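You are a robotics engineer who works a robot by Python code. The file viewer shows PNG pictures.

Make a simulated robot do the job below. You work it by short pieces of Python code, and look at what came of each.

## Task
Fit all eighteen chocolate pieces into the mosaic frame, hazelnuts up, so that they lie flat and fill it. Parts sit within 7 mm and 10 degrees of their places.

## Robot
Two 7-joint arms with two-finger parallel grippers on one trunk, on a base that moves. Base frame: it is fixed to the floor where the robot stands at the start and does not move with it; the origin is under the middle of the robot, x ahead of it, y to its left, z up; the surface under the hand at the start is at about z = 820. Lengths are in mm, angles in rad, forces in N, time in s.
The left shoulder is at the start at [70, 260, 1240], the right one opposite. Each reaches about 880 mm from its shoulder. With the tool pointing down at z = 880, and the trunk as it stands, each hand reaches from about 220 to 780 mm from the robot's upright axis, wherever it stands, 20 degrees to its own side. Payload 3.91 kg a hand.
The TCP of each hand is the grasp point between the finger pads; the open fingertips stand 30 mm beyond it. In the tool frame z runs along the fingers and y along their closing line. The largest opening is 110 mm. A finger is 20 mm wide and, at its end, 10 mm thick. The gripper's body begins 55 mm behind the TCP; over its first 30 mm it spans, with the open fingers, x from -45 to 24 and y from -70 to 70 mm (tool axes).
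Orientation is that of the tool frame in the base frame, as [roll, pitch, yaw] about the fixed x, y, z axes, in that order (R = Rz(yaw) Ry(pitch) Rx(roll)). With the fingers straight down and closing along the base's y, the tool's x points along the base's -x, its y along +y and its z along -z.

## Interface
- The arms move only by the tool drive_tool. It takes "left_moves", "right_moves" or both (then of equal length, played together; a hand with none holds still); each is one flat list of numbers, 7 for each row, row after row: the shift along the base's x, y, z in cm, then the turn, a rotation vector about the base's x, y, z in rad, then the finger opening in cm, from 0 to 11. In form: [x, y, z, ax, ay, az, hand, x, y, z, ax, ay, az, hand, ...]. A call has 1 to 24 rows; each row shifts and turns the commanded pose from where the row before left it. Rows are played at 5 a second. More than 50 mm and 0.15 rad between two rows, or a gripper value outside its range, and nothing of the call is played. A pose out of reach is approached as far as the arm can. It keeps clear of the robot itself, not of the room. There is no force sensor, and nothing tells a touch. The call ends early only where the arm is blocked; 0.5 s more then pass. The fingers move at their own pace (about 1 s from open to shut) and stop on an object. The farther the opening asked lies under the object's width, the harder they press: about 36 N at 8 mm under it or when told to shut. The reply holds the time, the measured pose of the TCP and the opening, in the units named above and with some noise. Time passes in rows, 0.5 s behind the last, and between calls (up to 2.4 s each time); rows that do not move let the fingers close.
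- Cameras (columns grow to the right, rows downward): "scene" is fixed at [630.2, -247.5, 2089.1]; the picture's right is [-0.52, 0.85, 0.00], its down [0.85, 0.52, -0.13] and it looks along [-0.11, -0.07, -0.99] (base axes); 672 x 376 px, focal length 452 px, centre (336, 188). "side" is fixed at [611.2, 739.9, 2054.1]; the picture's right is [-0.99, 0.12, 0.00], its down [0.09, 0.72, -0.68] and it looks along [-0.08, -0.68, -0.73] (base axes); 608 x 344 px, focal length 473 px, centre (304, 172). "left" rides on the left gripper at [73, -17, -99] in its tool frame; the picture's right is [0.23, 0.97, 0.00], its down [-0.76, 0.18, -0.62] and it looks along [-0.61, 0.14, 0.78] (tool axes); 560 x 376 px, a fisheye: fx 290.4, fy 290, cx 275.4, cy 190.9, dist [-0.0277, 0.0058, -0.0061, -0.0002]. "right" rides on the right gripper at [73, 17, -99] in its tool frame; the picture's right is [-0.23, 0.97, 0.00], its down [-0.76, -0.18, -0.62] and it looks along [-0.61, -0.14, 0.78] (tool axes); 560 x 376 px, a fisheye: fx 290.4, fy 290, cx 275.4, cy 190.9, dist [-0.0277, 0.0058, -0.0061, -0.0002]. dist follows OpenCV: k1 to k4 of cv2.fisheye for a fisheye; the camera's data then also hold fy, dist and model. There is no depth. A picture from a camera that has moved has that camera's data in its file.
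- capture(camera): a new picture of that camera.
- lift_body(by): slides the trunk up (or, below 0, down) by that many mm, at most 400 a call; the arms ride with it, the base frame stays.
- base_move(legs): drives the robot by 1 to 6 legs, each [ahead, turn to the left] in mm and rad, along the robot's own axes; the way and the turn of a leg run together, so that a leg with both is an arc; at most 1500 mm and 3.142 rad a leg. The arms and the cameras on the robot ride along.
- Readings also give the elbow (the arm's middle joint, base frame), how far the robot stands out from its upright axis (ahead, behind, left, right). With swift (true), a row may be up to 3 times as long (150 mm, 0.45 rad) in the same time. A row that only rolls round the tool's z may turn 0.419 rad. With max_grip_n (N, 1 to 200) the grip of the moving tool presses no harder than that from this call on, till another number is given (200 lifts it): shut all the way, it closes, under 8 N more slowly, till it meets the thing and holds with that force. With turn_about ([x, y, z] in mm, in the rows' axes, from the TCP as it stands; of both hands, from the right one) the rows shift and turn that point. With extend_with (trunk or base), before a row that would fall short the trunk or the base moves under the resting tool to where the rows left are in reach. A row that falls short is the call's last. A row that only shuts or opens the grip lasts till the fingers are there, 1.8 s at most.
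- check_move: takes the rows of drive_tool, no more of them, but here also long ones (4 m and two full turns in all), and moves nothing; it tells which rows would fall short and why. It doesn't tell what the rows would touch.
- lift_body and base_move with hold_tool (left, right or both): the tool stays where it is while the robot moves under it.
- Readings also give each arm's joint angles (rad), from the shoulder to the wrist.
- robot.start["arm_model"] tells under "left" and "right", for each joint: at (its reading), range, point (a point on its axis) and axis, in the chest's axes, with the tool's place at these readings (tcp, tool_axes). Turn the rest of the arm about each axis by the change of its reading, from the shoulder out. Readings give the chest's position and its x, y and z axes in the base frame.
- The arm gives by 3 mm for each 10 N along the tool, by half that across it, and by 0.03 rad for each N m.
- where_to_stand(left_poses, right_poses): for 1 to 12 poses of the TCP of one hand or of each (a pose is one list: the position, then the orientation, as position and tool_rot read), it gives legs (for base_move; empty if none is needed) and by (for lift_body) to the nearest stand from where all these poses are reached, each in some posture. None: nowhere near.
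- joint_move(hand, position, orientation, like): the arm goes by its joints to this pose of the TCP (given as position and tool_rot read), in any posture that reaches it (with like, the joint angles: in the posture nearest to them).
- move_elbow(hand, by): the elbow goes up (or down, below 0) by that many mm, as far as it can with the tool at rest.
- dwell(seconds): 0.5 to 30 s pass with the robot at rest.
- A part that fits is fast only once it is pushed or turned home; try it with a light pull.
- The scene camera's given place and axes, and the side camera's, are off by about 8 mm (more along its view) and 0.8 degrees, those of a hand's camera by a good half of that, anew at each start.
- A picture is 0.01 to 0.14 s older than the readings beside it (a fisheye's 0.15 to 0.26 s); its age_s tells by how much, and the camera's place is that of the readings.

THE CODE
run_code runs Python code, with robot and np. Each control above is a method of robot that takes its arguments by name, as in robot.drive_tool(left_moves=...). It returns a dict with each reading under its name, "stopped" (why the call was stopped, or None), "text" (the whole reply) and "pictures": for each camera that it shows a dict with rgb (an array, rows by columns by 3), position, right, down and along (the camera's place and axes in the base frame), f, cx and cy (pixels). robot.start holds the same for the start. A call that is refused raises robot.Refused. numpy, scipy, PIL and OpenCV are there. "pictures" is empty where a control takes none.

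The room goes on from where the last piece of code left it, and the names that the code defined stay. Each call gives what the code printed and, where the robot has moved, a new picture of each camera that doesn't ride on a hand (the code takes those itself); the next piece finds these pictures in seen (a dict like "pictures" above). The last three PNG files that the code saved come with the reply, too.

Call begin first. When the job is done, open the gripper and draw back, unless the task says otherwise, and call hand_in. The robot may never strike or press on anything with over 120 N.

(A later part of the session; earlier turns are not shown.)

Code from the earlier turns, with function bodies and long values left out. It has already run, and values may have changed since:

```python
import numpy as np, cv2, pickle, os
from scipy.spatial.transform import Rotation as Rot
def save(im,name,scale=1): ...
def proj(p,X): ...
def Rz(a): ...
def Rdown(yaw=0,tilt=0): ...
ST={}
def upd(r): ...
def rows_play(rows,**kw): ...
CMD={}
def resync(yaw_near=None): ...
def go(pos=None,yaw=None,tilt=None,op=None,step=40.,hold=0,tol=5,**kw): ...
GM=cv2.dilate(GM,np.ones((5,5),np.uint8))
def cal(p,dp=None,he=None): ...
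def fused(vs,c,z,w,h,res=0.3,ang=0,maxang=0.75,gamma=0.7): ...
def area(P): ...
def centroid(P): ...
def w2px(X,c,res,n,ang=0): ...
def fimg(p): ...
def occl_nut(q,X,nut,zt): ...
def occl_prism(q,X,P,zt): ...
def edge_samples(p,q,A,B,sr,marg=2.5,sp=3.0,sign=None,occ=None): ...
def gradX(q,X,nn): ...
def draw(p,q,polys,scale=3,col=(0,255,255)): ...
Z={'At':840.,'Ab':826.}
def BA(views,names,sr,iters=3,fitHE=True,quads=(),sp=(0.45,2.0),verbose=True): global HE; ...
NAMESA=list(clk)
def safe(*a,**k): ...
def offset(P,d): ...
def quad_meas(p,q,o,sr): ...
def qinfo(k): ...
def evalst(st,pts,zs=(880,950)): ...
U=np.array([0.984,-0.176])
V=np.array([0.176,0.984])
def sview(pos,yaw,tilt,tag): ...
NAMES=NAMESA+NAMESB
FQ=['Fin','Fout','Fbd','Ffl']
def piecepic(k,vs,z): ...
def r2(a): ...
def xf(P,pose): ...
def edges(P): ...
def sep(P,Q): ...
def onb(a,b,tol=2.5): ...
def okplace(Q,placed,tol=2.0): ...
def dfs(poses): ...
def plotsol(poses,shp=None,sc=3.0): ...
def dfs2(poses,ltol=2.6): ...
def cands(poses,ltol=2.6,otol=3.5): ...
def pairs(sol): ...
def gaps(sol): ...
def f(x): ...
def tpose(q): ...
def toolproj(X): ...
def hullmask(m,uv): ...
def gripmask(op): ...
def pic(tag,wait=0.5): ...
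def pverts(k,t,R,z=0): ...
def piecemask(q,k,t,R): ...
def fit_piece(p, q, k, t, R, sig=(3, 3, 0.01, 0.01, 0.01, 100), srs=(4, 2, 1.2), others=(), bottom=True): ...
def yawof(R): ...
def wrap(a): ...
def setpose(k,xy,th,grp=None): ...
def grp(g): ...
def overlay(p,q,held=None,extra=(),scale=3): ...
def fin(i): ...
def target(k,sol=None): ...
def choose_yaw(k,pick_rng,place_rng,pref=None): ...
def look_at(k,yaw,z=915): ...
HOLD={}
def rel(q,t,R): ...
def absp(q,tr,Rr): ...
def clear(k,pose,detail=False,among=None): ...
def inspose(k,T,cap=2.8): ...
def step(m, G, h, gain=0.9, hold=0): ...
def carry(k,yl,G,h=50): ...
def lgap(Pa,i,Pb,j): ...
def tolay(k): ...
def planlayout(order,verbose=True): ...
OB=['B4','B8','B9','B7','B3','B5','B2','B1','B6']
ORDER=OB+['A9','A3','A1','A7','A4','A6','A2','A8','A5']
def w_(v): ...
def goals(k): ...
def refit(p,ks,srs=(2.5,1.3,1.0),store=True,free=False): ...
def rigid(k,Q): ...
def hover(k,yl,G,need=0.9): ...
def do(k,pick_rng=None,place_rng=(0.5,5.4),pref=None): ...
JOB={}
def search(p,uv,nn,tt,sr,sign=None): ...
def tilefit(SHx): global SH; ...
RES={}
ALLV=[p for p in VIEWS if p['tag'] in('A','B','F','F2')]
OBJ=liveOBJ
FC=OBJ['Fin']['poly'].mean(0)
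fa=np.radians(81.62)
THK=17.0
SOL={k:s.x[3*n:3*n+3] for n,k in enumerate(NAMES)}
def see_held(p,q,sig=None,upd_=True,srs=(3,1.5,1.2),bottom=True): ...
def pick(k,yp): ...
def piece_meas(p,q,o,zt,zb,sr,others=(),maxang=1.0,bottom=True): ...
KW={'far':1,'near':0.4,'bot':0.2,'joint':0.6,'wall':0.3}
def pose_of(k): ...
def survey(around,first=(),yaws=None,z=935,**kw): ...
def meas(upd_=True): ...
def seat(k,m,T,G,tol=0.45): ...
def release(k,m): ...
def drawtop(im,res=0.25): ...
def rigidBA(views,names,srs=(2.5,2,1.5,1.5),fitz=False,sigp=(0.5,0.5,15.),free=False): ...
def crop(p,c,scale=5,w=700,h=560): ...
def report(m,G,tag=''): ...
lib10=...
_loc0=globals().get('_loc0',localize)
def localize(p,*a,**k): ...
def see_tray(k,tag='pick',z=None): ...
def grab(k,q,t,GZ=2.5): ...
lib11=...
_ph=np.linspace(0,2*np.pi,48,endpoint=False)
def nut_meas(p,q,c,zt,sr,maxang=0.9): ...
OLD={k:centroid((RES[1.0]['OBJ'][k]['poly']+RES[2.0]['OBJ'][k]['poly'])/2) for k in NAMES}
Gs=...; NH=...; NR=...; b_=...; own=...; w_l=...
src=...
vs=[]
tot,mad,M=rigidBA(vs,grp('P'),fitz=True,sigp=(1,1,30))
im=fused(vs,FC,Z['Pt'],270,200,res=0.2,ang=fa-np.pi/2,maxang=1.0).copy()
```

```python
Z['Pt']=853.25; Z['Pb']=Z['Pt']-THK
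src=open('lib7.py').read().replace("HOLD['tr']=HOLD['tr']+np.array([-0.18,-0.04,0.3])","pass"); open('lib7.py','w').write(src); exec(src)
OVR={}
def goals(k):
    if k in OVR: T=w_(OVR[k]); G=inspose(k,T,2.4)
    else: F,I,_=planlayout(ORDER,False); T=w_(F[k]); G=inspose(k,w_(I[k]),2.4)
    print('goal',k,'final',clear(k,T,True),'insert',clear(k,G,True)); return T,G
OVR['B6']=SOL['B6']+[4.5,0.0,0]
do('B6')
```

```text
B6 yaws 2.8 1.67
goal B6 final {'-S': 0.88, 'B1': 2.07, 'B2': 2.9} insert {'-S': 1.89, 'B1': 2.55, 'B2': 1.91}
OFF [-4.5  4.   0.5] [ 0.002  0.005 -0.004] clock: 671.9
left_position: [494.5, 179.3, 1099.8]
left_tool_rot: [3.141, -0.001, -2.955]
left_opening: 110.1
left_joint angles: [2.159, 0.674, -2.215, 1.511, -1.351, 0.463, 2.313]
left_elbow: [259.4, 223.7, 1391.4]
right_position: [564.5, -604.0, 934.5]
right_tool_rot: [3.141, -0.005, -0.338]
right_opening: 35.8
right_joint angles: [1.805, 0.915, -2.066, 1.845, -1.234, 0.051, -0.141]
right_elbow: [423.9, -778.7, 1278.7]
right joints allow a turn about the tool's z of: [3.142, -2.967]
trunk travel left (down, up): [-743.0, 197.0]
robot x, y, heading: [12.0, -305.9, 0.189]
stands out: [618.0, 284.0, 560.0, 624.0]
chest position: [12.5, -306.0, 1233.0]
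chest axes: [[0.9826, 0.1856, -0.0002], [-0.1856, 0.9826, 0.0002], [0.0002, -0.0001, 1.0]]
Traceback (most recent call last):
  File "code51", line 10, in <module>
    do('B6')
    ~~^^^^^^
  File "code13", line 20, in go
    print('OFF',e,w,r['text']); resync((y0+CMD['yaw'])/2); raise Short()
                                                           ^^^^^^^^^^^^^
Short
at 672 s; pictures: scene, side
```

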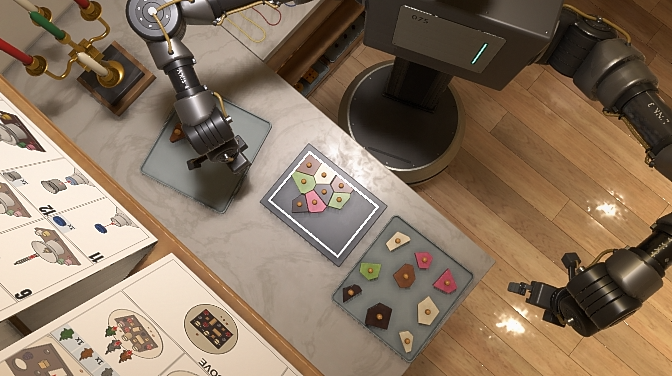

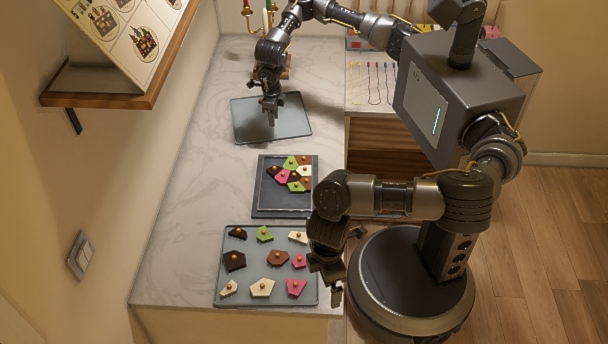

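```python
def look_at(k,yaw,z=915):
    o=OBJ[k]; g=o['grp']; go([*o['nut'],z],yaw,0,36); p=pic('pick')
    q=localize(p,[u for u in grp(g) if u!=k],(),sig=(.6,.6,.6,2.2,2.2,2.2))
    t,R,i=fit_piece(p,q,k,np.r_[o['nut'],Z[g+'t']],Rz(o['th']),others=[OBJ[u] for u in grp(g) if u!=k])
    e=tpose(q)-np.r_[CMD['p'],CMD['yaw']*1000,0,0]
    print('look',k,'moved',i['d'][[0,1,5]].round(1),fin(i),'tool-cmd',e.round(1))
    CMD['p']=CMD['p']+0.6*e[:3]
    return p,q,t,R,i
do('B6')
```

```text
B6 yaws 2.8 1.67
goal B6 final {'-S': 0.88, 'B1': 2.07, 'B2': 2.9} insert {'-S': 1.89, 'B1': 2.55, 'B2': 1.91}
look B6 moved [-0.7 -1.3  7.3] n144 inl0.81 mad0.19 tool-cmd [-2.3  2.1  2.7  2.4 -3.9 -2.8]
  nut in tool [ 1.98 -0.53 41.32] n135 inl0.75 mad0.21
  nut in tool [-0.04 -0.92 32.54] n120 inl0.72 mad0.18
  gripped 13.8 nut in tool [ 0.02  0.2  32.8 ] n86 inl0.72 mad0.31
  lifted 13.8 [ 0.08 -0.01 -0.  ] [-0.  0. -8.] n86 inl0.90 mad0.15
  lifted 13.8 [ 0.08  0.03 -0.  ] [-0.  0. -4.] n86 inl0.88 mad0.21
   h41.6 e(-1.2 1.1 1) clr0.5 cam0.29 held0.84(-0.0 -0.1 10)
   h32.2 e(0.5 -0.0 -1) clr1.4 cam0.27 held0.86(-0.0 -0.0 7)
   h24.9 e(-0.9 0.6 -1) clr1.0 cam0.25 held0.87(-0.1 -0.0 4)
   h20.3 e(0.4 -1.1 -2) clr1.3 cam0.26 held0.86(-0.0 0.0 1)
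   h19.6 e(0.3 0.0 -1) clr1.6 cam0.24 held0.87(-0.0 0.0 1)
   h13.7 e(0.4 1.0 -0) clr1.6 cam0.24 held0.79(-0.0 -0.0 4)
   h8.3 e(0.3 0.4 -1) clr1.4 cam0.26 held0.66(-0.0 0.1 2)
   h4.3 e(-0.4 -0.3 0) clr1.6 cam0.29 held0.62(0.0 0.1 -1)
   h1.9 e(-0.4 0.4 1) clr1.4 cam0.29 held0.74(0.2 0.3 -22)
   h1.6 e(0.4 -0.4 1) clr0.5 cam0.29 held0.81(0.2 0.3 -23)
   h1.3 e(-0.0 0.6 1) clr1.0 cam0.28 held0.71(0.5 0.5 -44)
   h1.2 e(-0.0 0.6 1) clr1.0 cam0.28 held0.69(0.5 0.5 -43)
  down h0.9 e(-0.5 0.1 1) clr1.4 cam0.27 held0.57(0.1 0.1 -4)
  down h1.0 e(-0.7 0.1 1) clr1.6 cam0.26 held0.60(0.1 0.1 -9)
  survey mad0.17 Pt853.25 {'B1': (-0.2, -0.2, -18.9), 'B6': (-0.5, 0.5, -5.2)}
  placed B6 clear {'-S': 1.99, 'B1': 1.83, 'B2': 1.68} vs nominal [4.9 1.2]
at 714 s; pictures: scene, side, B6.png
```

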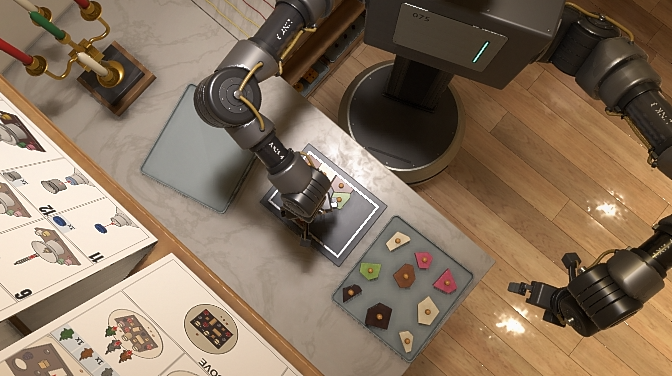

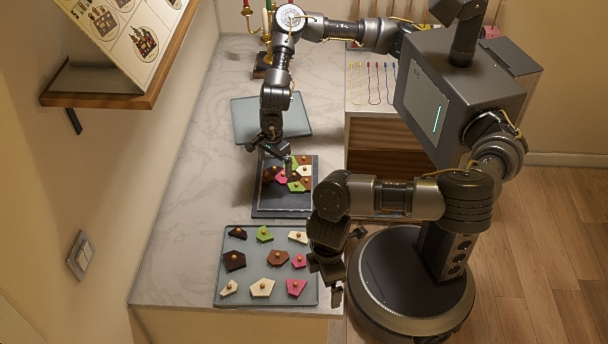

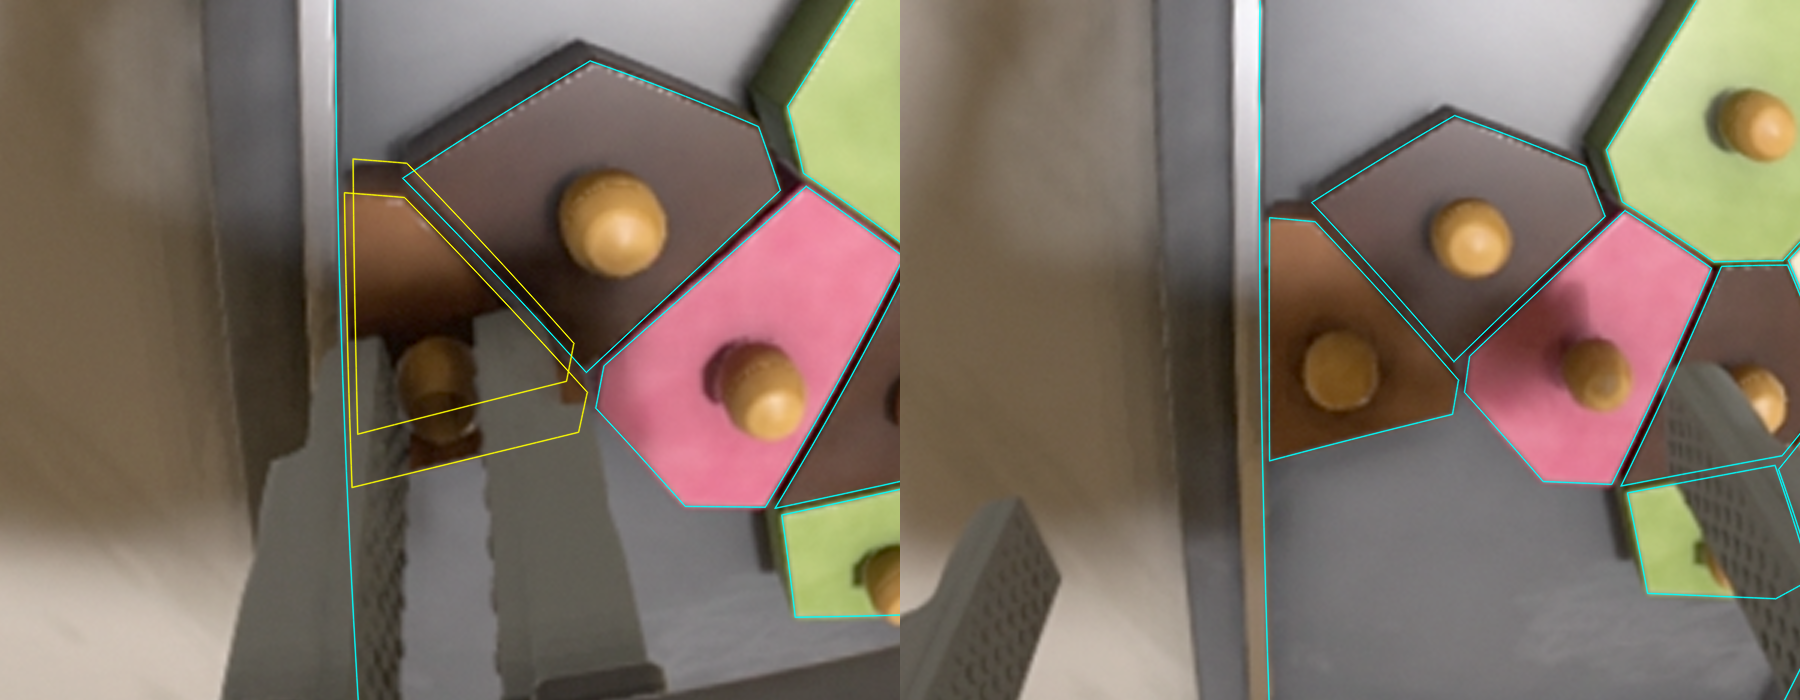

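```python
pts=[target(k)[:2] for k in ('A3','A9','A6','A7','A1','A2','A5')]+[OBJ[k]['nut'] for k in ('A1','A3','A7','A8','A9','A6')]
for u,v in ((62,40),(62,0),(40,20),(62,-30)):
    for h in (0.1,0.18,0.26):
        for H in (1240,):
            b=u*U+v*V; e=evalst((b[0],b[1],h,H),pts,(878,940)); print(b.round(0),h,H,e.round(2),e.min().round(2))
```

```text
[68. 28.] 0.1 1240 [ 0.24  0.21  0.33  0.27  0.21  0.33  0.3   0.36  0.4  -0.02  0.37  0.4   0.35] -0.02
[68. 28.] 0.18 1240 [0.19 0.14 0.3  0.2  0.14 0.3  0.26 0.35 0.33 0.32 0.4  0.42 0.36] 0.14
[68. 28.] 0.26 1240 [0.12 0.05 0.27 0.13 0.08 0.26 0.21 0.34 0.25 0.35 0.4  0.42 0.36] 0.05
[ 61. -11.] 0.1 1240 [ 0.26  0.24  0.35  0.3   0.22  0.35  0.32  0.36  0.41 -0.7   0.24  0.3   0.34] -0.7
[ 61. -11.] 0.18 1240 [ 0.22  0.18  0.33  0.22  0.15  0.33  0.29  0.36  0.4  -0.09  0.38  0.4   0.35] -0.09
[ 61. -11.] 0.26 1240 [0.16 0.1  0.3  0.15 0.08 0.29 0.25 0.35 0.32 0.31 0.39 0.42 0.36] 0.08
[43. 13.] 0.1 1240 [ 0.26  0.24  0.34  0.34  0.29  0.34  0.32  0.34  0.4  -0.77  0.28  0.36  0.3 ] -0.77
[43. 13.] 0.18 1240 [ 0.22  0.18  0.32  0.29  0.22  0.31  0.28  0.35  0.39 -0.39  0.38  0.41  0.34] -0.39
[43. 13.] 0.26 1240 [0.17 0.1  0.29 0.22 0.16 0.28 0.24 0.34 0.36 0.23 0.39 0.42 0.35] 0.1
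[ 56. -40.] 0.1 1240 [ 0.28  0.26  0.36  0.33  0.24  0.37  0.34  0.36  0.42 -0.74  0.13  0.23  0.23] -0.74
[ 56. -40.] 0.18 1240 [ 0.24  0.21  0.34  0.25  0.17  0.35  0.31  0.36  0.41 -0.66  0.28  0.33  0.34] -0.66
[ 56. -40.] 0.26 1240 [0.19 0.13 0.31 0.18 0.09 0.32 0.28 0.36 0.38 0.03 0.38 0.41 0.35] 0.03
at 714 s; pictures: none, as the robot has not moved
```

```python
go([*CMD['p'][:2],1000]); go([560,-520,1020],2.6,0)
r=upd(robot.base_move(legs=[[0,1.216],[339,0],[0,-1.225]])); print(r['stopped'],r['robot x, y, heading'],r['right_position'],r['right_joint angles'])
resync(2.6); print(CMD)
```

```text
None [68.3, 23.6, 0.189] [618.3, -186.5, 1019.0] [2.019, 0.71, -2.124, 1.927, -1.218, 0.232, 0.325]
{'p': array([ 618.3, -186.5, 1019. ]), 'yaw': np.float64(2.5985896903338443), 'tilt': np.float64(-0.005000000878081187), 'op': 110}
at 727 s; pictures: scene, side
```

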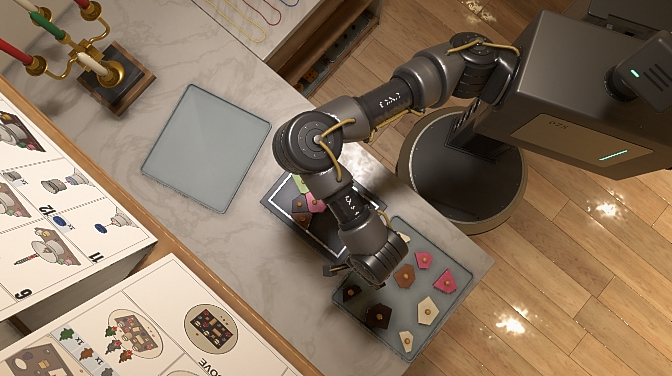

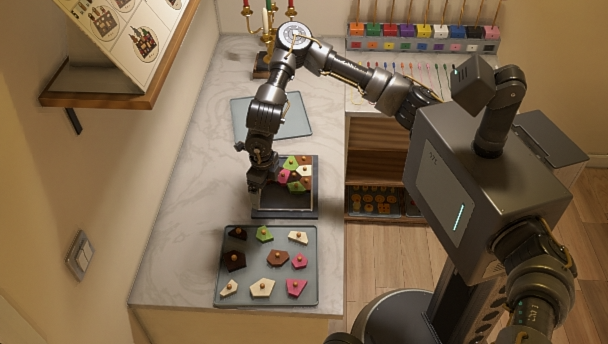

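```python
lib12=r'''
def localize(p,names=(),quads=('Fin','Fout','Fbd','Ffl'),srs=(3,1.5,1.2),sig=(1,1,1,3,3,3)):
    p.setdefault('dp',np.zeros(6)); sig=np.array(sig,float)
    for sr in srs:
        q=cal(p); M=[]
        for k in names:
            o=OBJ[k]; M+=piece_meas(p,q,o,Z[o['grp']+'t'],Z[o['grp']+'b'],sr,[OBJ[u] for u in names],bottom=o['grp']!='P')
            r=nut_meas(p,q,o['nut'],Z[o['grp']+'t'],sr)
            if r is not None: M.append(r)
        for k in quads: M+=OBJ[k]['meas'](p,q,OBJ[k],sr)
        if not M: p['fit']=(0,9,np.full(6,9.)); return q
        X,uv,nn,g=[np.concatenate([r[a] for r in M]) for a in ('X','uv','nn','g')]
        kw=np.concatenate([np.full(len(r['g']),{'joint':0.35,'wall':0.3}.get(r['kind'],KW.get(r['kind'],0.5))) for r in M])
        for it in range(4):
            q=cal(p); u0,G=gradX(q,X,nn); e=((u0-uv)*nn).sum(1); t,R=q['tool']
            J=np.c_[-G,-np.cross(X-t,G)/1000]; w=np.clip((g-4)/14,0,1)/(1+(e/(0.4*max(1,sr/1.2)))**2)/0.25*kw
            H=J.T@(J*w[:,None])+np.diag(1/sig**2); p['dp']=p['dp']-np.linalg.solve(H,J.T@(w*e)+p['dp']/sig**2)
    p['fit']=(len(e),np.median(np.abs(e[g>4])),np.sqrt(np.diag(np.linalg.inv(H))))
    return cal(p)
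'''
open('lib12.py','w').write(lib12); exec(lib12)
vs=[]; E_=[]
for pos,yaw in [([580,-330,940],3.0),([570,-380,935],4.4),([560,-400,935],3.3),([580,-410,935],2.0),([590,-390,935],0.9),([570,-330,935],1.5)]:
    safe(pos,yaw,0,110); vs.append(pic('P')); E_.append((CMD['p'].copy(),Rdown(CMD['yaw']))); print(ST['q'])
tot,mad,M=rigidBA(vs,grp('P'),fitz=True,sigp=(1,1,30)); print(mad,Z['Pt'],{k:v[:3].round(1).tolist() for k,v in tot.items()})
off=np.array([np.r_[cal(p)['tool'][0]-c,Rot.from_matrix(cal(p)['tool'][1]@R.T).as_rotvec()*1000] for p,(c,R) in zip(vs,E_)]); print(off,np.mean([p['dp'] for p in vs],0))
for u in ('B1','B6','B8'): print(u,clear(u,pose_of(u),True),(tolay(u)-SOL[u])[:2].round(1),round(wrap(tolay(u)[2]-SOL[u][2])*1000))
planlayout(ORDER)
im=fused(vs,FC,Z['Pt'],270,200,res=0.2,ang=fa-np.pi/2,maxang=1.0).copy(); save(drawtop(im,0.2),'top.png')
```

```text
[ 1.925  1.086 -2.22   1.965 -1.201  0.03  -0.412]
[ 1.958  1.204 -2.251  1.932 -1.23   0.023 -1.957]
[ 1.957  1.278 -2.21   1.934 -1.281  0.012 -0.92 ]
[ 1.869  1.257 -2.129  1.827 -1.283  0.021  0.305]
[ 1.855  1.206 -2.093  1.829 -1.299  0.03   1.464]
[ 1.836  1.126 -2.086  2.007 -1.276 -0.017  1.11 ]
0.1993880698841929 853.3683427710438 {'B1': [0.1, 0.1, 17.4], 'B2': [0.0, -0.0, -0.3], 'B3': [0.0, -0.2, 0.5], 'B4': [-0.2, 0.3, 2.5], 'B5': [0.1, -0.2, 4.1], 'B6': [0.1, 0.2, 6.6], 'B7': [0.2, -0.1, 3.5], 'B8': [0.0, -0.0, 3.9], 'B9': [0.4, 0.2, 2.9]}
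[[-0.89  -0.055 -0.263  2.939  4.332  4.045]
 [-2.833  0.764  0.81   2.906  5.403 -0.044]
 [-2.189  0.41   1.655  4.669  2.586  2.346]
 [-1.583  0.087  0.517 -0.666 -0.322  2.297]
 [-0.811 -0.21   0.88  -1.92  -1.049 -2.334]
 [-1.585  0.391  1.19  -5.054 -3.562 -1.211]] [-0.198  0.138 -0.053 -0.187  0.217  0.241]
B1 {'B2': 1.26, 'B6': 1.97, 'B8': 4.39} [ 2.5 -1.1] 10
B6 {'-S': 2.07, 'B1': 1.97, 'B2': 1.71} [5.1 1.1] 2
B8 {'-L': 0.51, 'B1': 4.39, 'B2': 1.14, 'B4': 1.75, 'B7': 0.85, 'B9': 0.91} [-0.3  0.6] 7
75.8 {'A9': 2.5, 'A3': 1.7, 'A1': 2.6, 'A7': 2.5, 'A4': 2.6, 'A6': 2.6, 'A2': 1.7, 'A8': 0.0, 'A5': 0.3} max shift 3.51 minfinal -0.13
at 744 s; pictures: scene, side, top.png
```

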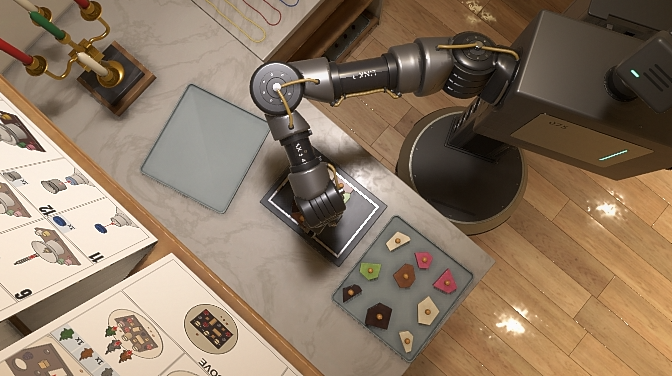

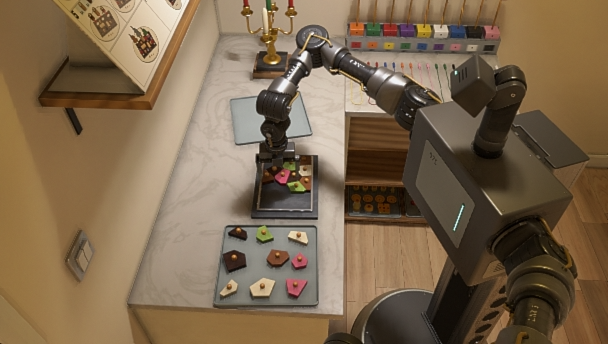

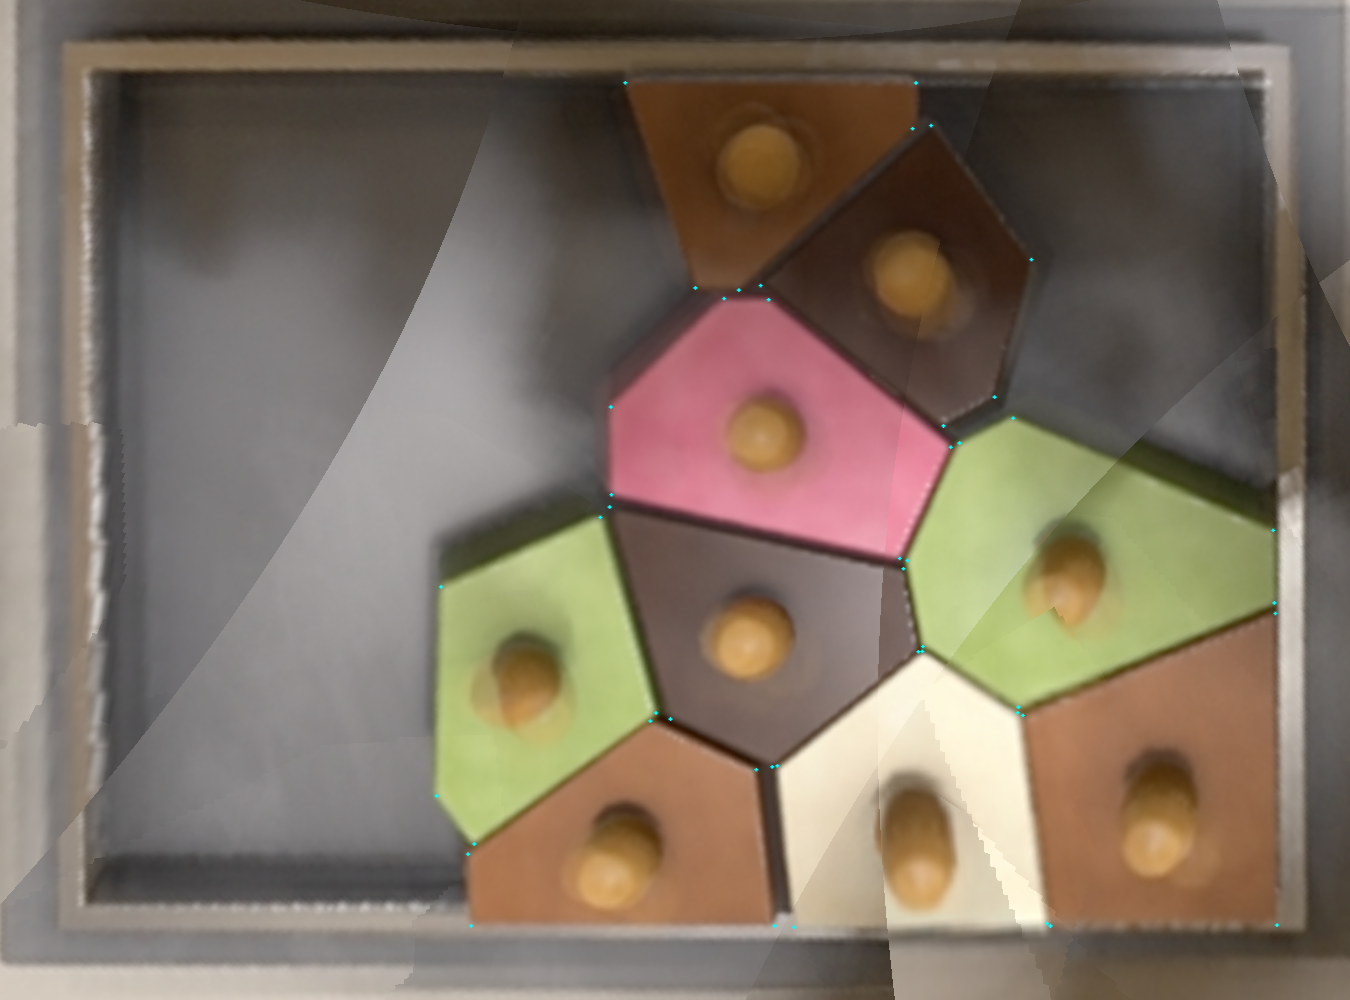

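```python
rows_play([[0,0,0]+list(Rz(CMD['yaw'])@[0.003,0,0])+[11]]); CMD['p']=CMD['p']+[-1.6,0.2,0.8]; Z['Pt']=853.3; Z['Pb']=Z['Pt']-THK
rest=['A1','A7','A4','A6','A2','A8','A5']
planlayout(OB+['A3','A9']+rest); planlayout(OB+['A9','A3']+rest)
for k in NAMESA: print(k,np.round(choose_yaw(k,(0.8,5.5),(0.3,4.8)),2))
```

```text
76.23 {'A3': 1.7, 'A9': 2.0, 'A1': 2.6, 'A7': 2.5, 'A4': 2.6, 'A6': 2.6, 'A2': 1.7, 'A8': 0.0, 'A5': 0.3} max shift 3.51 minfinal -0.13
75.8 {'A9': 2.5, 'A3': 1.7, 'A1': 2.6, 'A7': 2.5, 'A4': 2.6, 'A6': 2.6, 'A2': 1.7, 'A8': 0.0, 'A5': 0.3} max shift 3.51 minfinal -0.13
A1 [0.77 0.8  2.71]
A2 [0.91 3.6  1.43]
A3 [0.46 5.45 4.28]
A4 [0.97 2.8  1.85]
A5 [0.62 0.8  1.94]
A6 [0.94 1.3  0.88]
A7 [0.61 5.45 1.3 ]
A8 [0.9  3.15 0.31]
A9 [0.94 4.7  4.78]
at 744 s; pictures: scene, side
```

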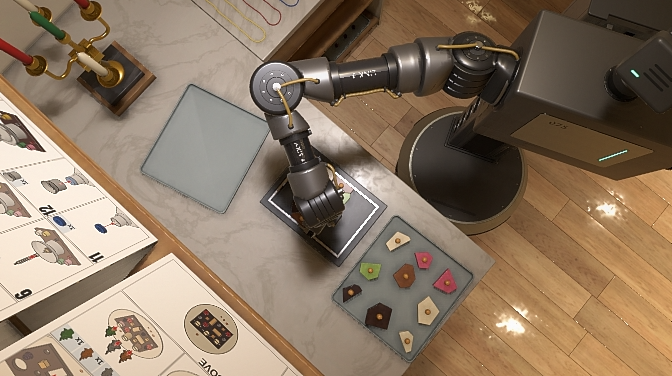

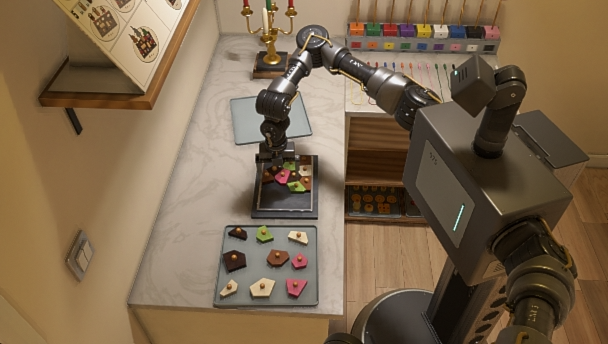

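```python
def survey(around,first=(),yaws=None,z=935,**kw):
    vs=list(first); y0=CMD['yaw']
    if yaws is None:
        s=1 if y0<2.6 else -1; yaws=[y0+s*1.05,y0+s*2.1]
    c=0.55*np.array(around)+0.45*FC
    for y in yaws:
        safe([*c,z],y,0,110); vs.append(pic('P'))
    tot,mad,M=rigidBA(vs,grp('P'),**kw); SURV[:]=vs
    print('  survey mad%.2f'%mad,{k:tuple(float(x) for x in v[:3].round(1)) for k,v in tot.items() if np.abs(v[:3]*[1,1,.03]).max()>0.3})
    return vs
SURV=[]
RA=dict(pick_rng=(0.9,5.3),place_rng=(0.4,4.7))
do('A9',**RA)
```

```text
A9 yaws 4.6 4.68
goal A9 final {'-L': 0.64, 'B1': 4.91, 'B8': 1.18} insert {'-L': 2.47, 'B1': 2.48, 'B8': 2.76}
look A9 moved [ -3.2   1.2 -11.8] n109 inl0.48 mad0.20 tool-cmd [ 0.2 -0.2 -0.3 -1.7 -0.6 -2.7]
Traceback (most recent call last):
  File "code57", line 14, in <module>
    do('A9',**RA)
    ~~^^^^^^^^^^^
RuntimeError: piece not where expected
at 757 s; pictures: scene, side, d.png
```

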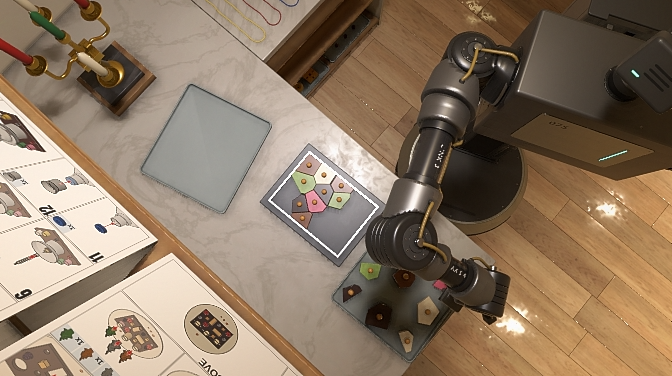

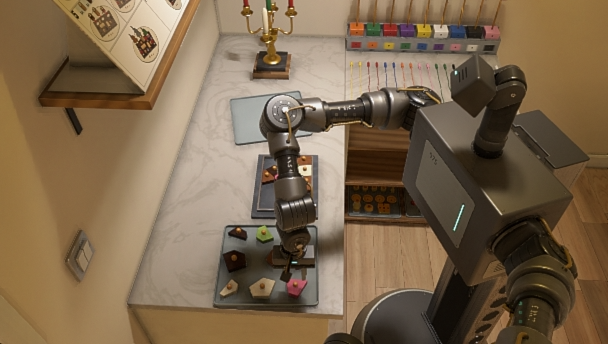

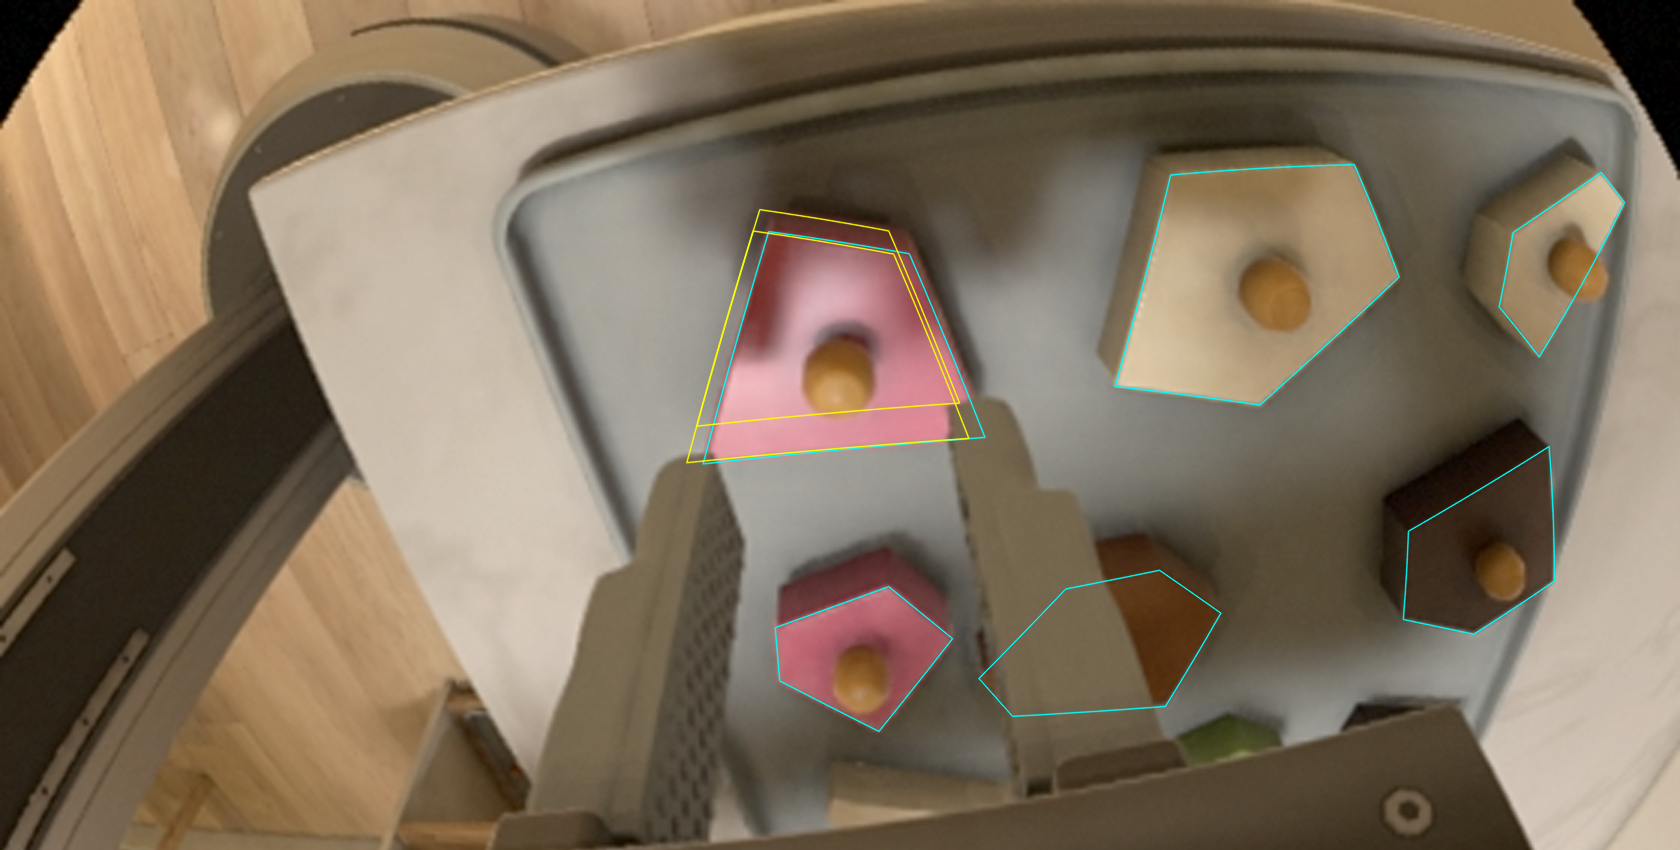

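```python
src=open('lib4.py').read(); a=src.index('def fit_piece'); b=src.index('def yawof'); fp=src[a:b]
fp=fp.replace('def fit_piece','def fit_piece1').replace("        if not M: return","        r=nut_meas(p,q,t[:2],t[2],min(sr,3))\n        if r is not None: M.append(r)\n        if not M: return").replace("'bot':0.3}","'bot':0.3,'nut':0.8}")
fp+='''
def fit_piece(p,q,k,t,R,srs=(4,2,1.2),**kw):
    out=[fit_piece1(p,q,k,t,R,srs=srs,**kw)]
    if srs[0]>=3: out.append(fit_piece1(p,q,k,t,R,srs=(1.5,1.5,1.2),**kw))
    return max(out,key=lambda o:o[2]['inl'])
'''
open('lib13.py','w').write(fp); exec(fp)
do('A9',**RA)
```

```text
A9 yaws 4.6 4.68
goal A9 final {'-L': 0.64, 'B1': 4.91, 'B8': 1.18} insert {'-L': 2.47, 'B1': 2.48, 'B8': 2.76}
look A9 moved [  0.3   0.2 -11.9] n93 inl0.75 mad0.23 tool-cmd [-0.2  1.2  0.5 -1.6  0.3 -3.2]
  nut in tool [-0.02  0.11 42.78] n96 inl0.73 mad0.16
  nut in tool [ 0.25 -0.04 32.97] n95 inl0.69 mad0.20
  gripped 14.2 nut in tool [ 0.64 -1.5  33.07] n54 inl0.61 mad0.46
  lifted 14.2 [-0.01  0.52 -0.  ] [0. 0. 9.] n54 inl0.80 mad0.21
  lifted 14.2 [-0.06  0.4   0.  ] [0. 0. 7.] n54 inl0.81 mad0.19
   h43.4 e(-1.0 0.7 1) clr1.5 cam0.39 held0.72(0.2 -0.2 7)
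   h31.9 e(0.7 -0.4 2) clr2.2 cam0.46 held0.74(0.3 0.0 -8)
   h24.9 e(0.2 -0.7 4) clr1.7 cam0.47 held0.76(0.3 0.0 -8)
   h19.7 e(0.8 0.4 -5) clr1.7 cam0.45 held0.76(0.3 0.0 -13)
   h13.2 e(0.1 -0.4 4) clr2.0 cam0.44 held0.84(0.2 0.8 -25)
   h7.6 e(0.2 -0.5 3) clr1.6 cam0.44 held0.63(0.4 0.6 -48)
   h4.6 e(0.4 -0.1 -7) clr1.2 cam0.41 held0.65(0.3 0.7 -45)
   h2.4 e(1.0 0.5 2) clr1.2 cam0.38 held0.60(0.3 0.5 -36)
   h2.0 e(-0.3 0.3 2) clr0.8 cam0.38 held0.79(0.8 -0.7 -35)
  down h0.6 e(-0.5 0.6 2) clr0.5 cam0.40 held0.84(0.7 -0.5 -27)
  survey mad0.19 {'A9': (1.2, -0.8, -0.7), 'B1': (0.0, -0.1, -19.1)}
  placed A9 clear {'-L': 0.49, 'B1': 5.01, 'B8': 2.11} vs nominal [-0.4  0.4]
at 793 s; pictures: scene, side, A9.png
```

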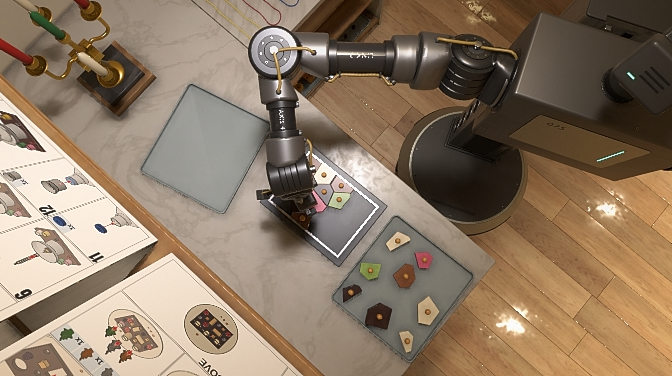

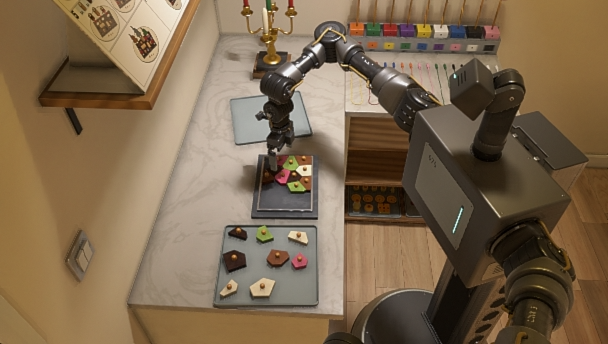

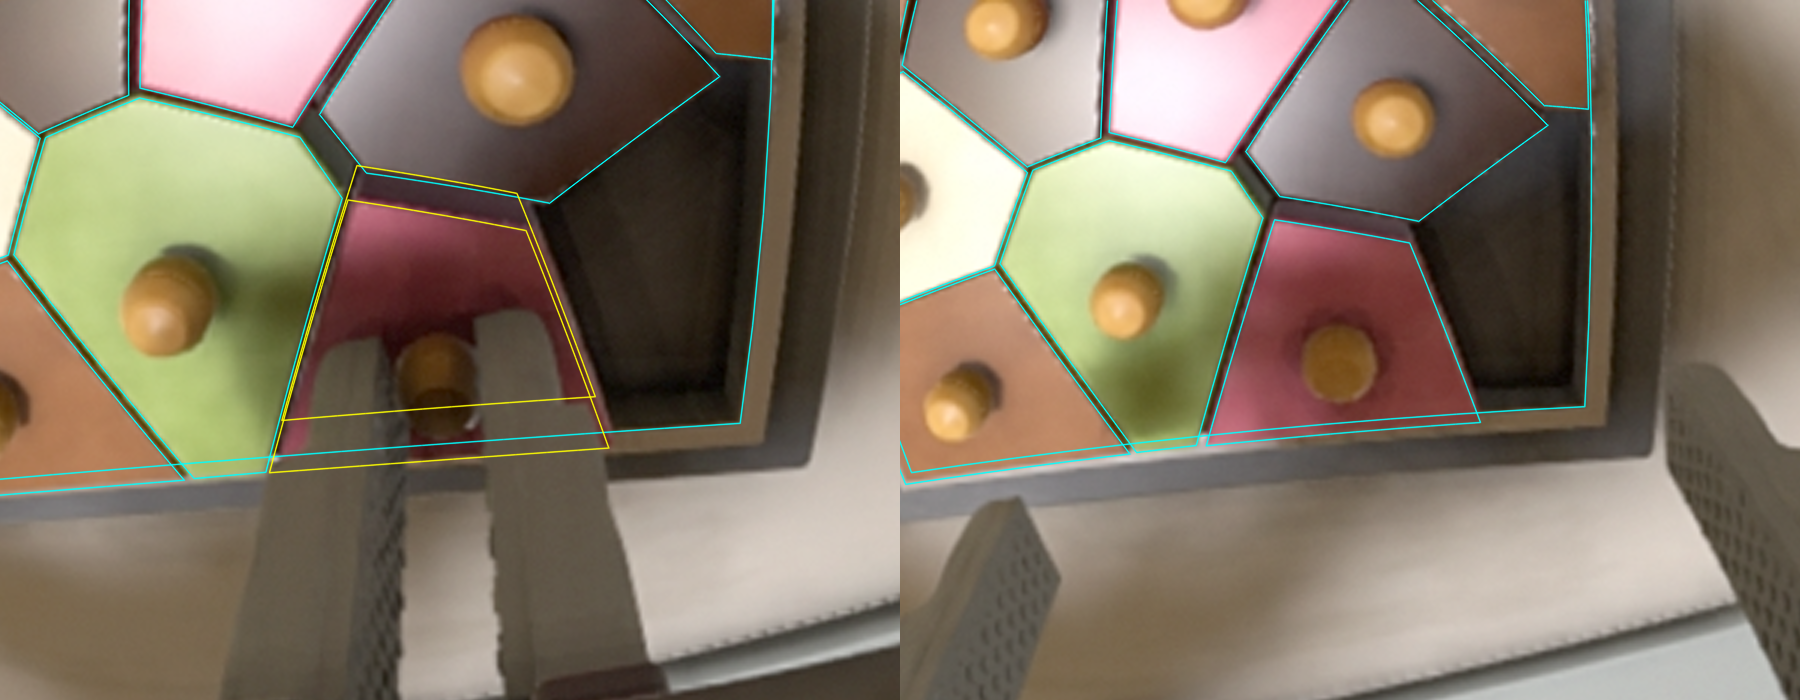

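```python
fp=open('lib13.py').read()
fp=fp.replace("others=(),bottom=True):","others=(),bottom=True,toolsig=False):").replace("    for sr in srs:\n        t=t0","    Wm=np.diag(1/sig**2)\n    if toolsig:\n        B6=np.kron(np.eye(2),q['tool'][1]); Wm=B6@Wm@B6.T\n    for sr in srs:\n        t=t0").replace("H=H0+np.diag(1/sig**2)","H=H0+Wm").replace("+d/sig**2)","+Wm@d)")
open('lib13.py','w').write(fp); exec(fp)
lib14=r'''
def see_held(p,q,sig=None,upd_=True,srs=(2,1.2),bottom=True):
    k=HOLD['k']; t,R=absp(q,HOLD['tr'],HOLD['Rr']); t1,R1,i=fit_piece(p,q,k,t,R,sig=(.5,.08,.01,.01,.01,12) if upd_ else (.6,.3,.01,.01,.01,15),srs=srs,bottom=bottom,toolsig=True)
    tr,Rr=rel(q,t1,R1); i['dt']=tr-HOLD['tr']; i['dr']=Rot.from_matrix(Rr@HOLD['Rr'].T).as_rotvec()*1000
    HOLD['n']=HOLD.get('n',1.5)+1; gain=1/HOLD['n']
    if upd_: HOLD.update(tr=HOLD['tr']+gain*i['dt'],Rr=Rot.from_rotvec(gain*i['dr']/1000).as_matrix()@HOLD['Rr'])
    t,R=absp(q,HOLD['tr'],HOLD['Rr'])
    return t,R,i
def see_tray(k,tag='pick'):
    # the piece is at rest at its stored pose: it helps to place the camera
    o=OBJ[k]; g=o['grp']; p=pic(tag)
    if g=='P': p['inframe']=[OBJ[u] for u in grp('P')]
    q=localize(p,grp(g),FQ if g=='P' else (),sig=(.6,.6,.6,2.2,2.2,2.2),srs=(2.5,1.5,1.2))
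    t=np.r_[o['nut'],Z[g+'t']]; R=Rz(o['th'])
    _,_,i=fit_piece(p,q,k,t,R,sig=(.5,.5,.01,.01,.01,15),others=[OBJ[u] for u in grp(g) if u!=k],bottom=g!='P',srs=(1.5,1.2))
    return p,q,t,R,i
def grab(k,q,t,GZ=2.5):
    o=OBJ[k]; g=o['grp']
    for n,z in enumerate((30+GZ+(10 if g!='P' else 20),30+GZ+(0 if g!='P' else 8))+((30+GZ,) if g=='P' else ())):
        e=t-q['tool'][0]
        go(CMD['p']+np.r_[0.8*e[:2],z+e[2]],step=20)
        p,q,t,R,i=see_tray(k); tr,Rr=rel(q,t,R); print('  nut in tool',tr.round(2),fin(i),i['d'][[0,1,5]].round(1))
    if np.abs(tr[:2]).max()>3 or not 31<tr[2]<35: raise RuntimeError('not centred')
    go(op=0,max_grip_n=12); p=pic('held'); q=cal(p); y0=tr[1]; tr[1]=0.0
    HOLD.clear(); HOLD.update(k=k,tr=tr,Rr=Rr,tr0=tr.copy(),Rr0=Rr.copy(),g=g,n=0.7)
    t,R,i=see_held(p,q,bottom=g!='P',upd_=g!='P'); print('  gripped',ST['o'],HOLD['tr'].round(2),i['dt'].round(2),i['dr'][2].round(0),fin(i))
    return p,q,t,R
def pick(k,yp):
    o=OBJ[k]
    go([*CMD['p'][:2],max(CMD['p'][2],935)],op=36)
    go([*o['nut'],935],yp,0,36)
    p,q,t,R,i=look_at(k,yp)
    if i['inl']<0.55 or np.abs(i['d'][:2]).max()>1.8 or abs(i['d'][5])>30:
        save(overlay(p,q,(k,t,R))[:850],'d.png'); raise RuntimeError('piece not where expected')
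    p,q,t,R=grab(k,q,t)
    if not 12.5<ST['o']<16: raise RuntimeError('odd grip')
    for dz in (22,22):
        go(CMD['p']+[0,0,dz],step=12); p=pic('held'); q=cal(p); t,R,i=see_held(p,q); print('  lifted',ST['o'],i['dt'].round(2),i['dr'][2].round(0),fin(i))
        if i['inl']<0.5 or np.abs(i['dt']).max()>1.5:
            save(overlay(p,q,(k,t,R))[:850],'d.png'); raise RuntimeError('slipped?')
def fingerroom(k,yaw,op):
    o=OBJ[k]; best=99
    for u in grp('P'):
        if u==k: continue
        d=np.abs((OBJ[u]['nut']-o['nut'])@r2(yaw)); best=min(best,np.hypot(max(0,d[0]-10),max(0,d[1]-op/2-11))-7.6)
    return best
def shift(k,T,yaw,tol=0.4):
    o=OBJ[k]; print('shift',k,(T-pose_of(k)).round(2),'finger room',round(fingerroom(k,yaw,26),1),clear(k,T,True))
    go([*CMD['p'][:2],max(CMD['p'][2],930)]); go([*o['nut'],930],yaw,0,26); go([*o['nut'],918],hold=2)
    p,q,t,R,i=see_tray(k); grab(k,q,t); S0=pose_of(k); OBJ[k]['grp']='H'
    try:
        m=meas(); report(m,S0); step(m,m['pose'],1.8); m=meas(); report(m,S0)
        d=T-S0; d[2]=wrap(d[2]); n=int(np.ceil(np.hypot(*d[:2])/1.6))
        for j in range(1,n+1): g=S0+d*j/n; step(m,g,1.8,gain=0.85); m=meas(); report(m,g)
        for it in range(4):
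            e=m['pose']-T
            if np.hypot(*e[:2])<tol and abs(wrap(e[2]))<0.012: break
            step(m,T,1.8,gain=0.7); m=meas(); report(m,T)
        step(m,T,-0.4,gain=0.5); m=meas(); report(m,T,'down')
    except RuntimeError: raise
    a=overlay(m['p'],m['q'],(k,m['t'],m['R']))[100:800,400:1300]
    p,q=release(k,m); save(np.concatenate([a,overlay(p,q)[0:700,400:1300]],1),k+'.png')
'''
open('lib14.py','w').write(lib14); exec(lib14)
planlayout(ORDER)
OBJ['A9']['grp']='H'; F,I,_=planlayout(ORDER); OBJ['A9']['grp']='P'; print(w_(F['A9'])-pose_of('A9'))
print([(y,round(fingerroom('A9',y,26),1)) for y in np.arange(0.5,4.8,0.5)])
```

```text
71.43 {'A3': 1.5, 'A1': 2.6, 'A7': 2.5, 'A4': 2.6, 'A6': 2.6, 'A2': 1.7, 'A8': 0.1, 'A5': 0.3} max shift 3.43 minfinal -0.05
70.96 {'A9': 2.6, 'A3': 1.5, 'A1': 2.6, 'A7': 2.5, 'A4': 2.6, 'A6': 2.6, 'A2': 1.7, 'A8': 0.1, 'A5': 0.3} max shift 3.43 minfinal -0.05
[-0.876  0.24  -0.002]
[(np.float64(0.5), np.float64(12.7)), (np.float64(1.0), np.float64(14.5)), (np.float64(1.5), np.float64(12.9)), (np.float64(2.0), np.float64(21.6)), (np.float64(2.5), np.float64(20.4)), (np.float64(3.0), np.float64(19.9)), (np.float64(3.5), np.float64(14.0)), (np.float64(4.0), np.float64(14.1)), (np.float64(4.5), np.float64(12.5))]
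at 793 s; pictures: none, as the robot has not moved
```

```python
def start(k,**kw):
    _,yp,yl=choose_yaw(k,kw.get('pick_rng',RA['pick_rng']),kw.get('place_rng',RA['place_rng']),kw.get('pref')); print(k,'yaws',round(yp,2),round(yl,2))
    T,G=goals(k); JOB.update(k=k,T=T,G=G,yl=yl); pick(k,yp); m=hover(k,yl,G); JOB['m']=m
    print(clear(k,m['pose'],True))
    save(overlay(m['p'],m['q'],(k,m['t'],m['R']),scale=4)[100:1000,500:1800],'d.png')
def finish():
    k=JOB['k']
    try: m=seat(k,HOLD['m'],JOB['T'],JOB['G'])
    except RuntimeError:
        m=HOLD['m']; save(overlay(m['p'],m['q'],(k,m['t'],m['R']))[:900],'d.png'); raise
    a=overlay(m['p'],m['q'],(k,m['t'],m['R']))[100:800,400:1300]
    p,q=release(k,m); save(np.concatenate([a,overlay(p,q)[0:700,400:1300]],1),k+'.png')
start('A3')
```

```text
A3 yaws 5.25 4.08
goal A3 final {'-L': 1.39, '-S': 1.19, 'A9': 2.09, 'B1': 2.29, 'B6': 5.99} insert {'-L': 1.8, '-S': 1.65, 'A9': 1.82, 'B1': 1.7, 'B6': 5.58}
look A3 moved [ 0.1  0.2 -1.5] n177 inl0.82 mad0.15 tool-cmd [ 0.8 -0.8  1.1  1.1  1.2 -0. ]
  nut in tool [ 0.17  0.48 43.12] n150 inl0.77 mad0.20 [-0.   0.  -3.2]
  nut in tool [ 0.14  1.31 31.9 ] n139 inl0.74 mad0.25 [-0.1 -0.  -0.9]
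  gripped 14.2 [ 0.06 -0.06 31.9 ] [-0.14 -0.1  -0.  ] -3.0 n108 inl0.80 mad0.25
  lifted 14.2 [-0.02 -0.09 -0.  ] -1.0 n108 inl0.89 mad0.20
  lifted 14.2 [ 0.03 -0.08 -0.  ] 2.0 n108 inl0.86 mad0.20
   h43.0 e(1.4 -1.7 -0) clr0.0 cam0.27 held0.92(-0.0 -0.0 6)
   h31.7 e(0.3 1.2 -0) clr0.8 cam0.27 held0.89(0.2 -0.1 0)
   h25.3 e(-0.1 -0.7 -1) clr1.1 cam0.29 held0.82(-0.1 -0.0 6)
   h19.2 e(0.0 0.3 -2) clr1.5 cam0.29 held0.81(0.5 -0.3 3)
{'-L': 2.05, '-S': 1.59, 'A9': 1.86, 'B1': 1.52, 'B6': 5.33}
at 822 s; pictures: scene, side, d.png
```

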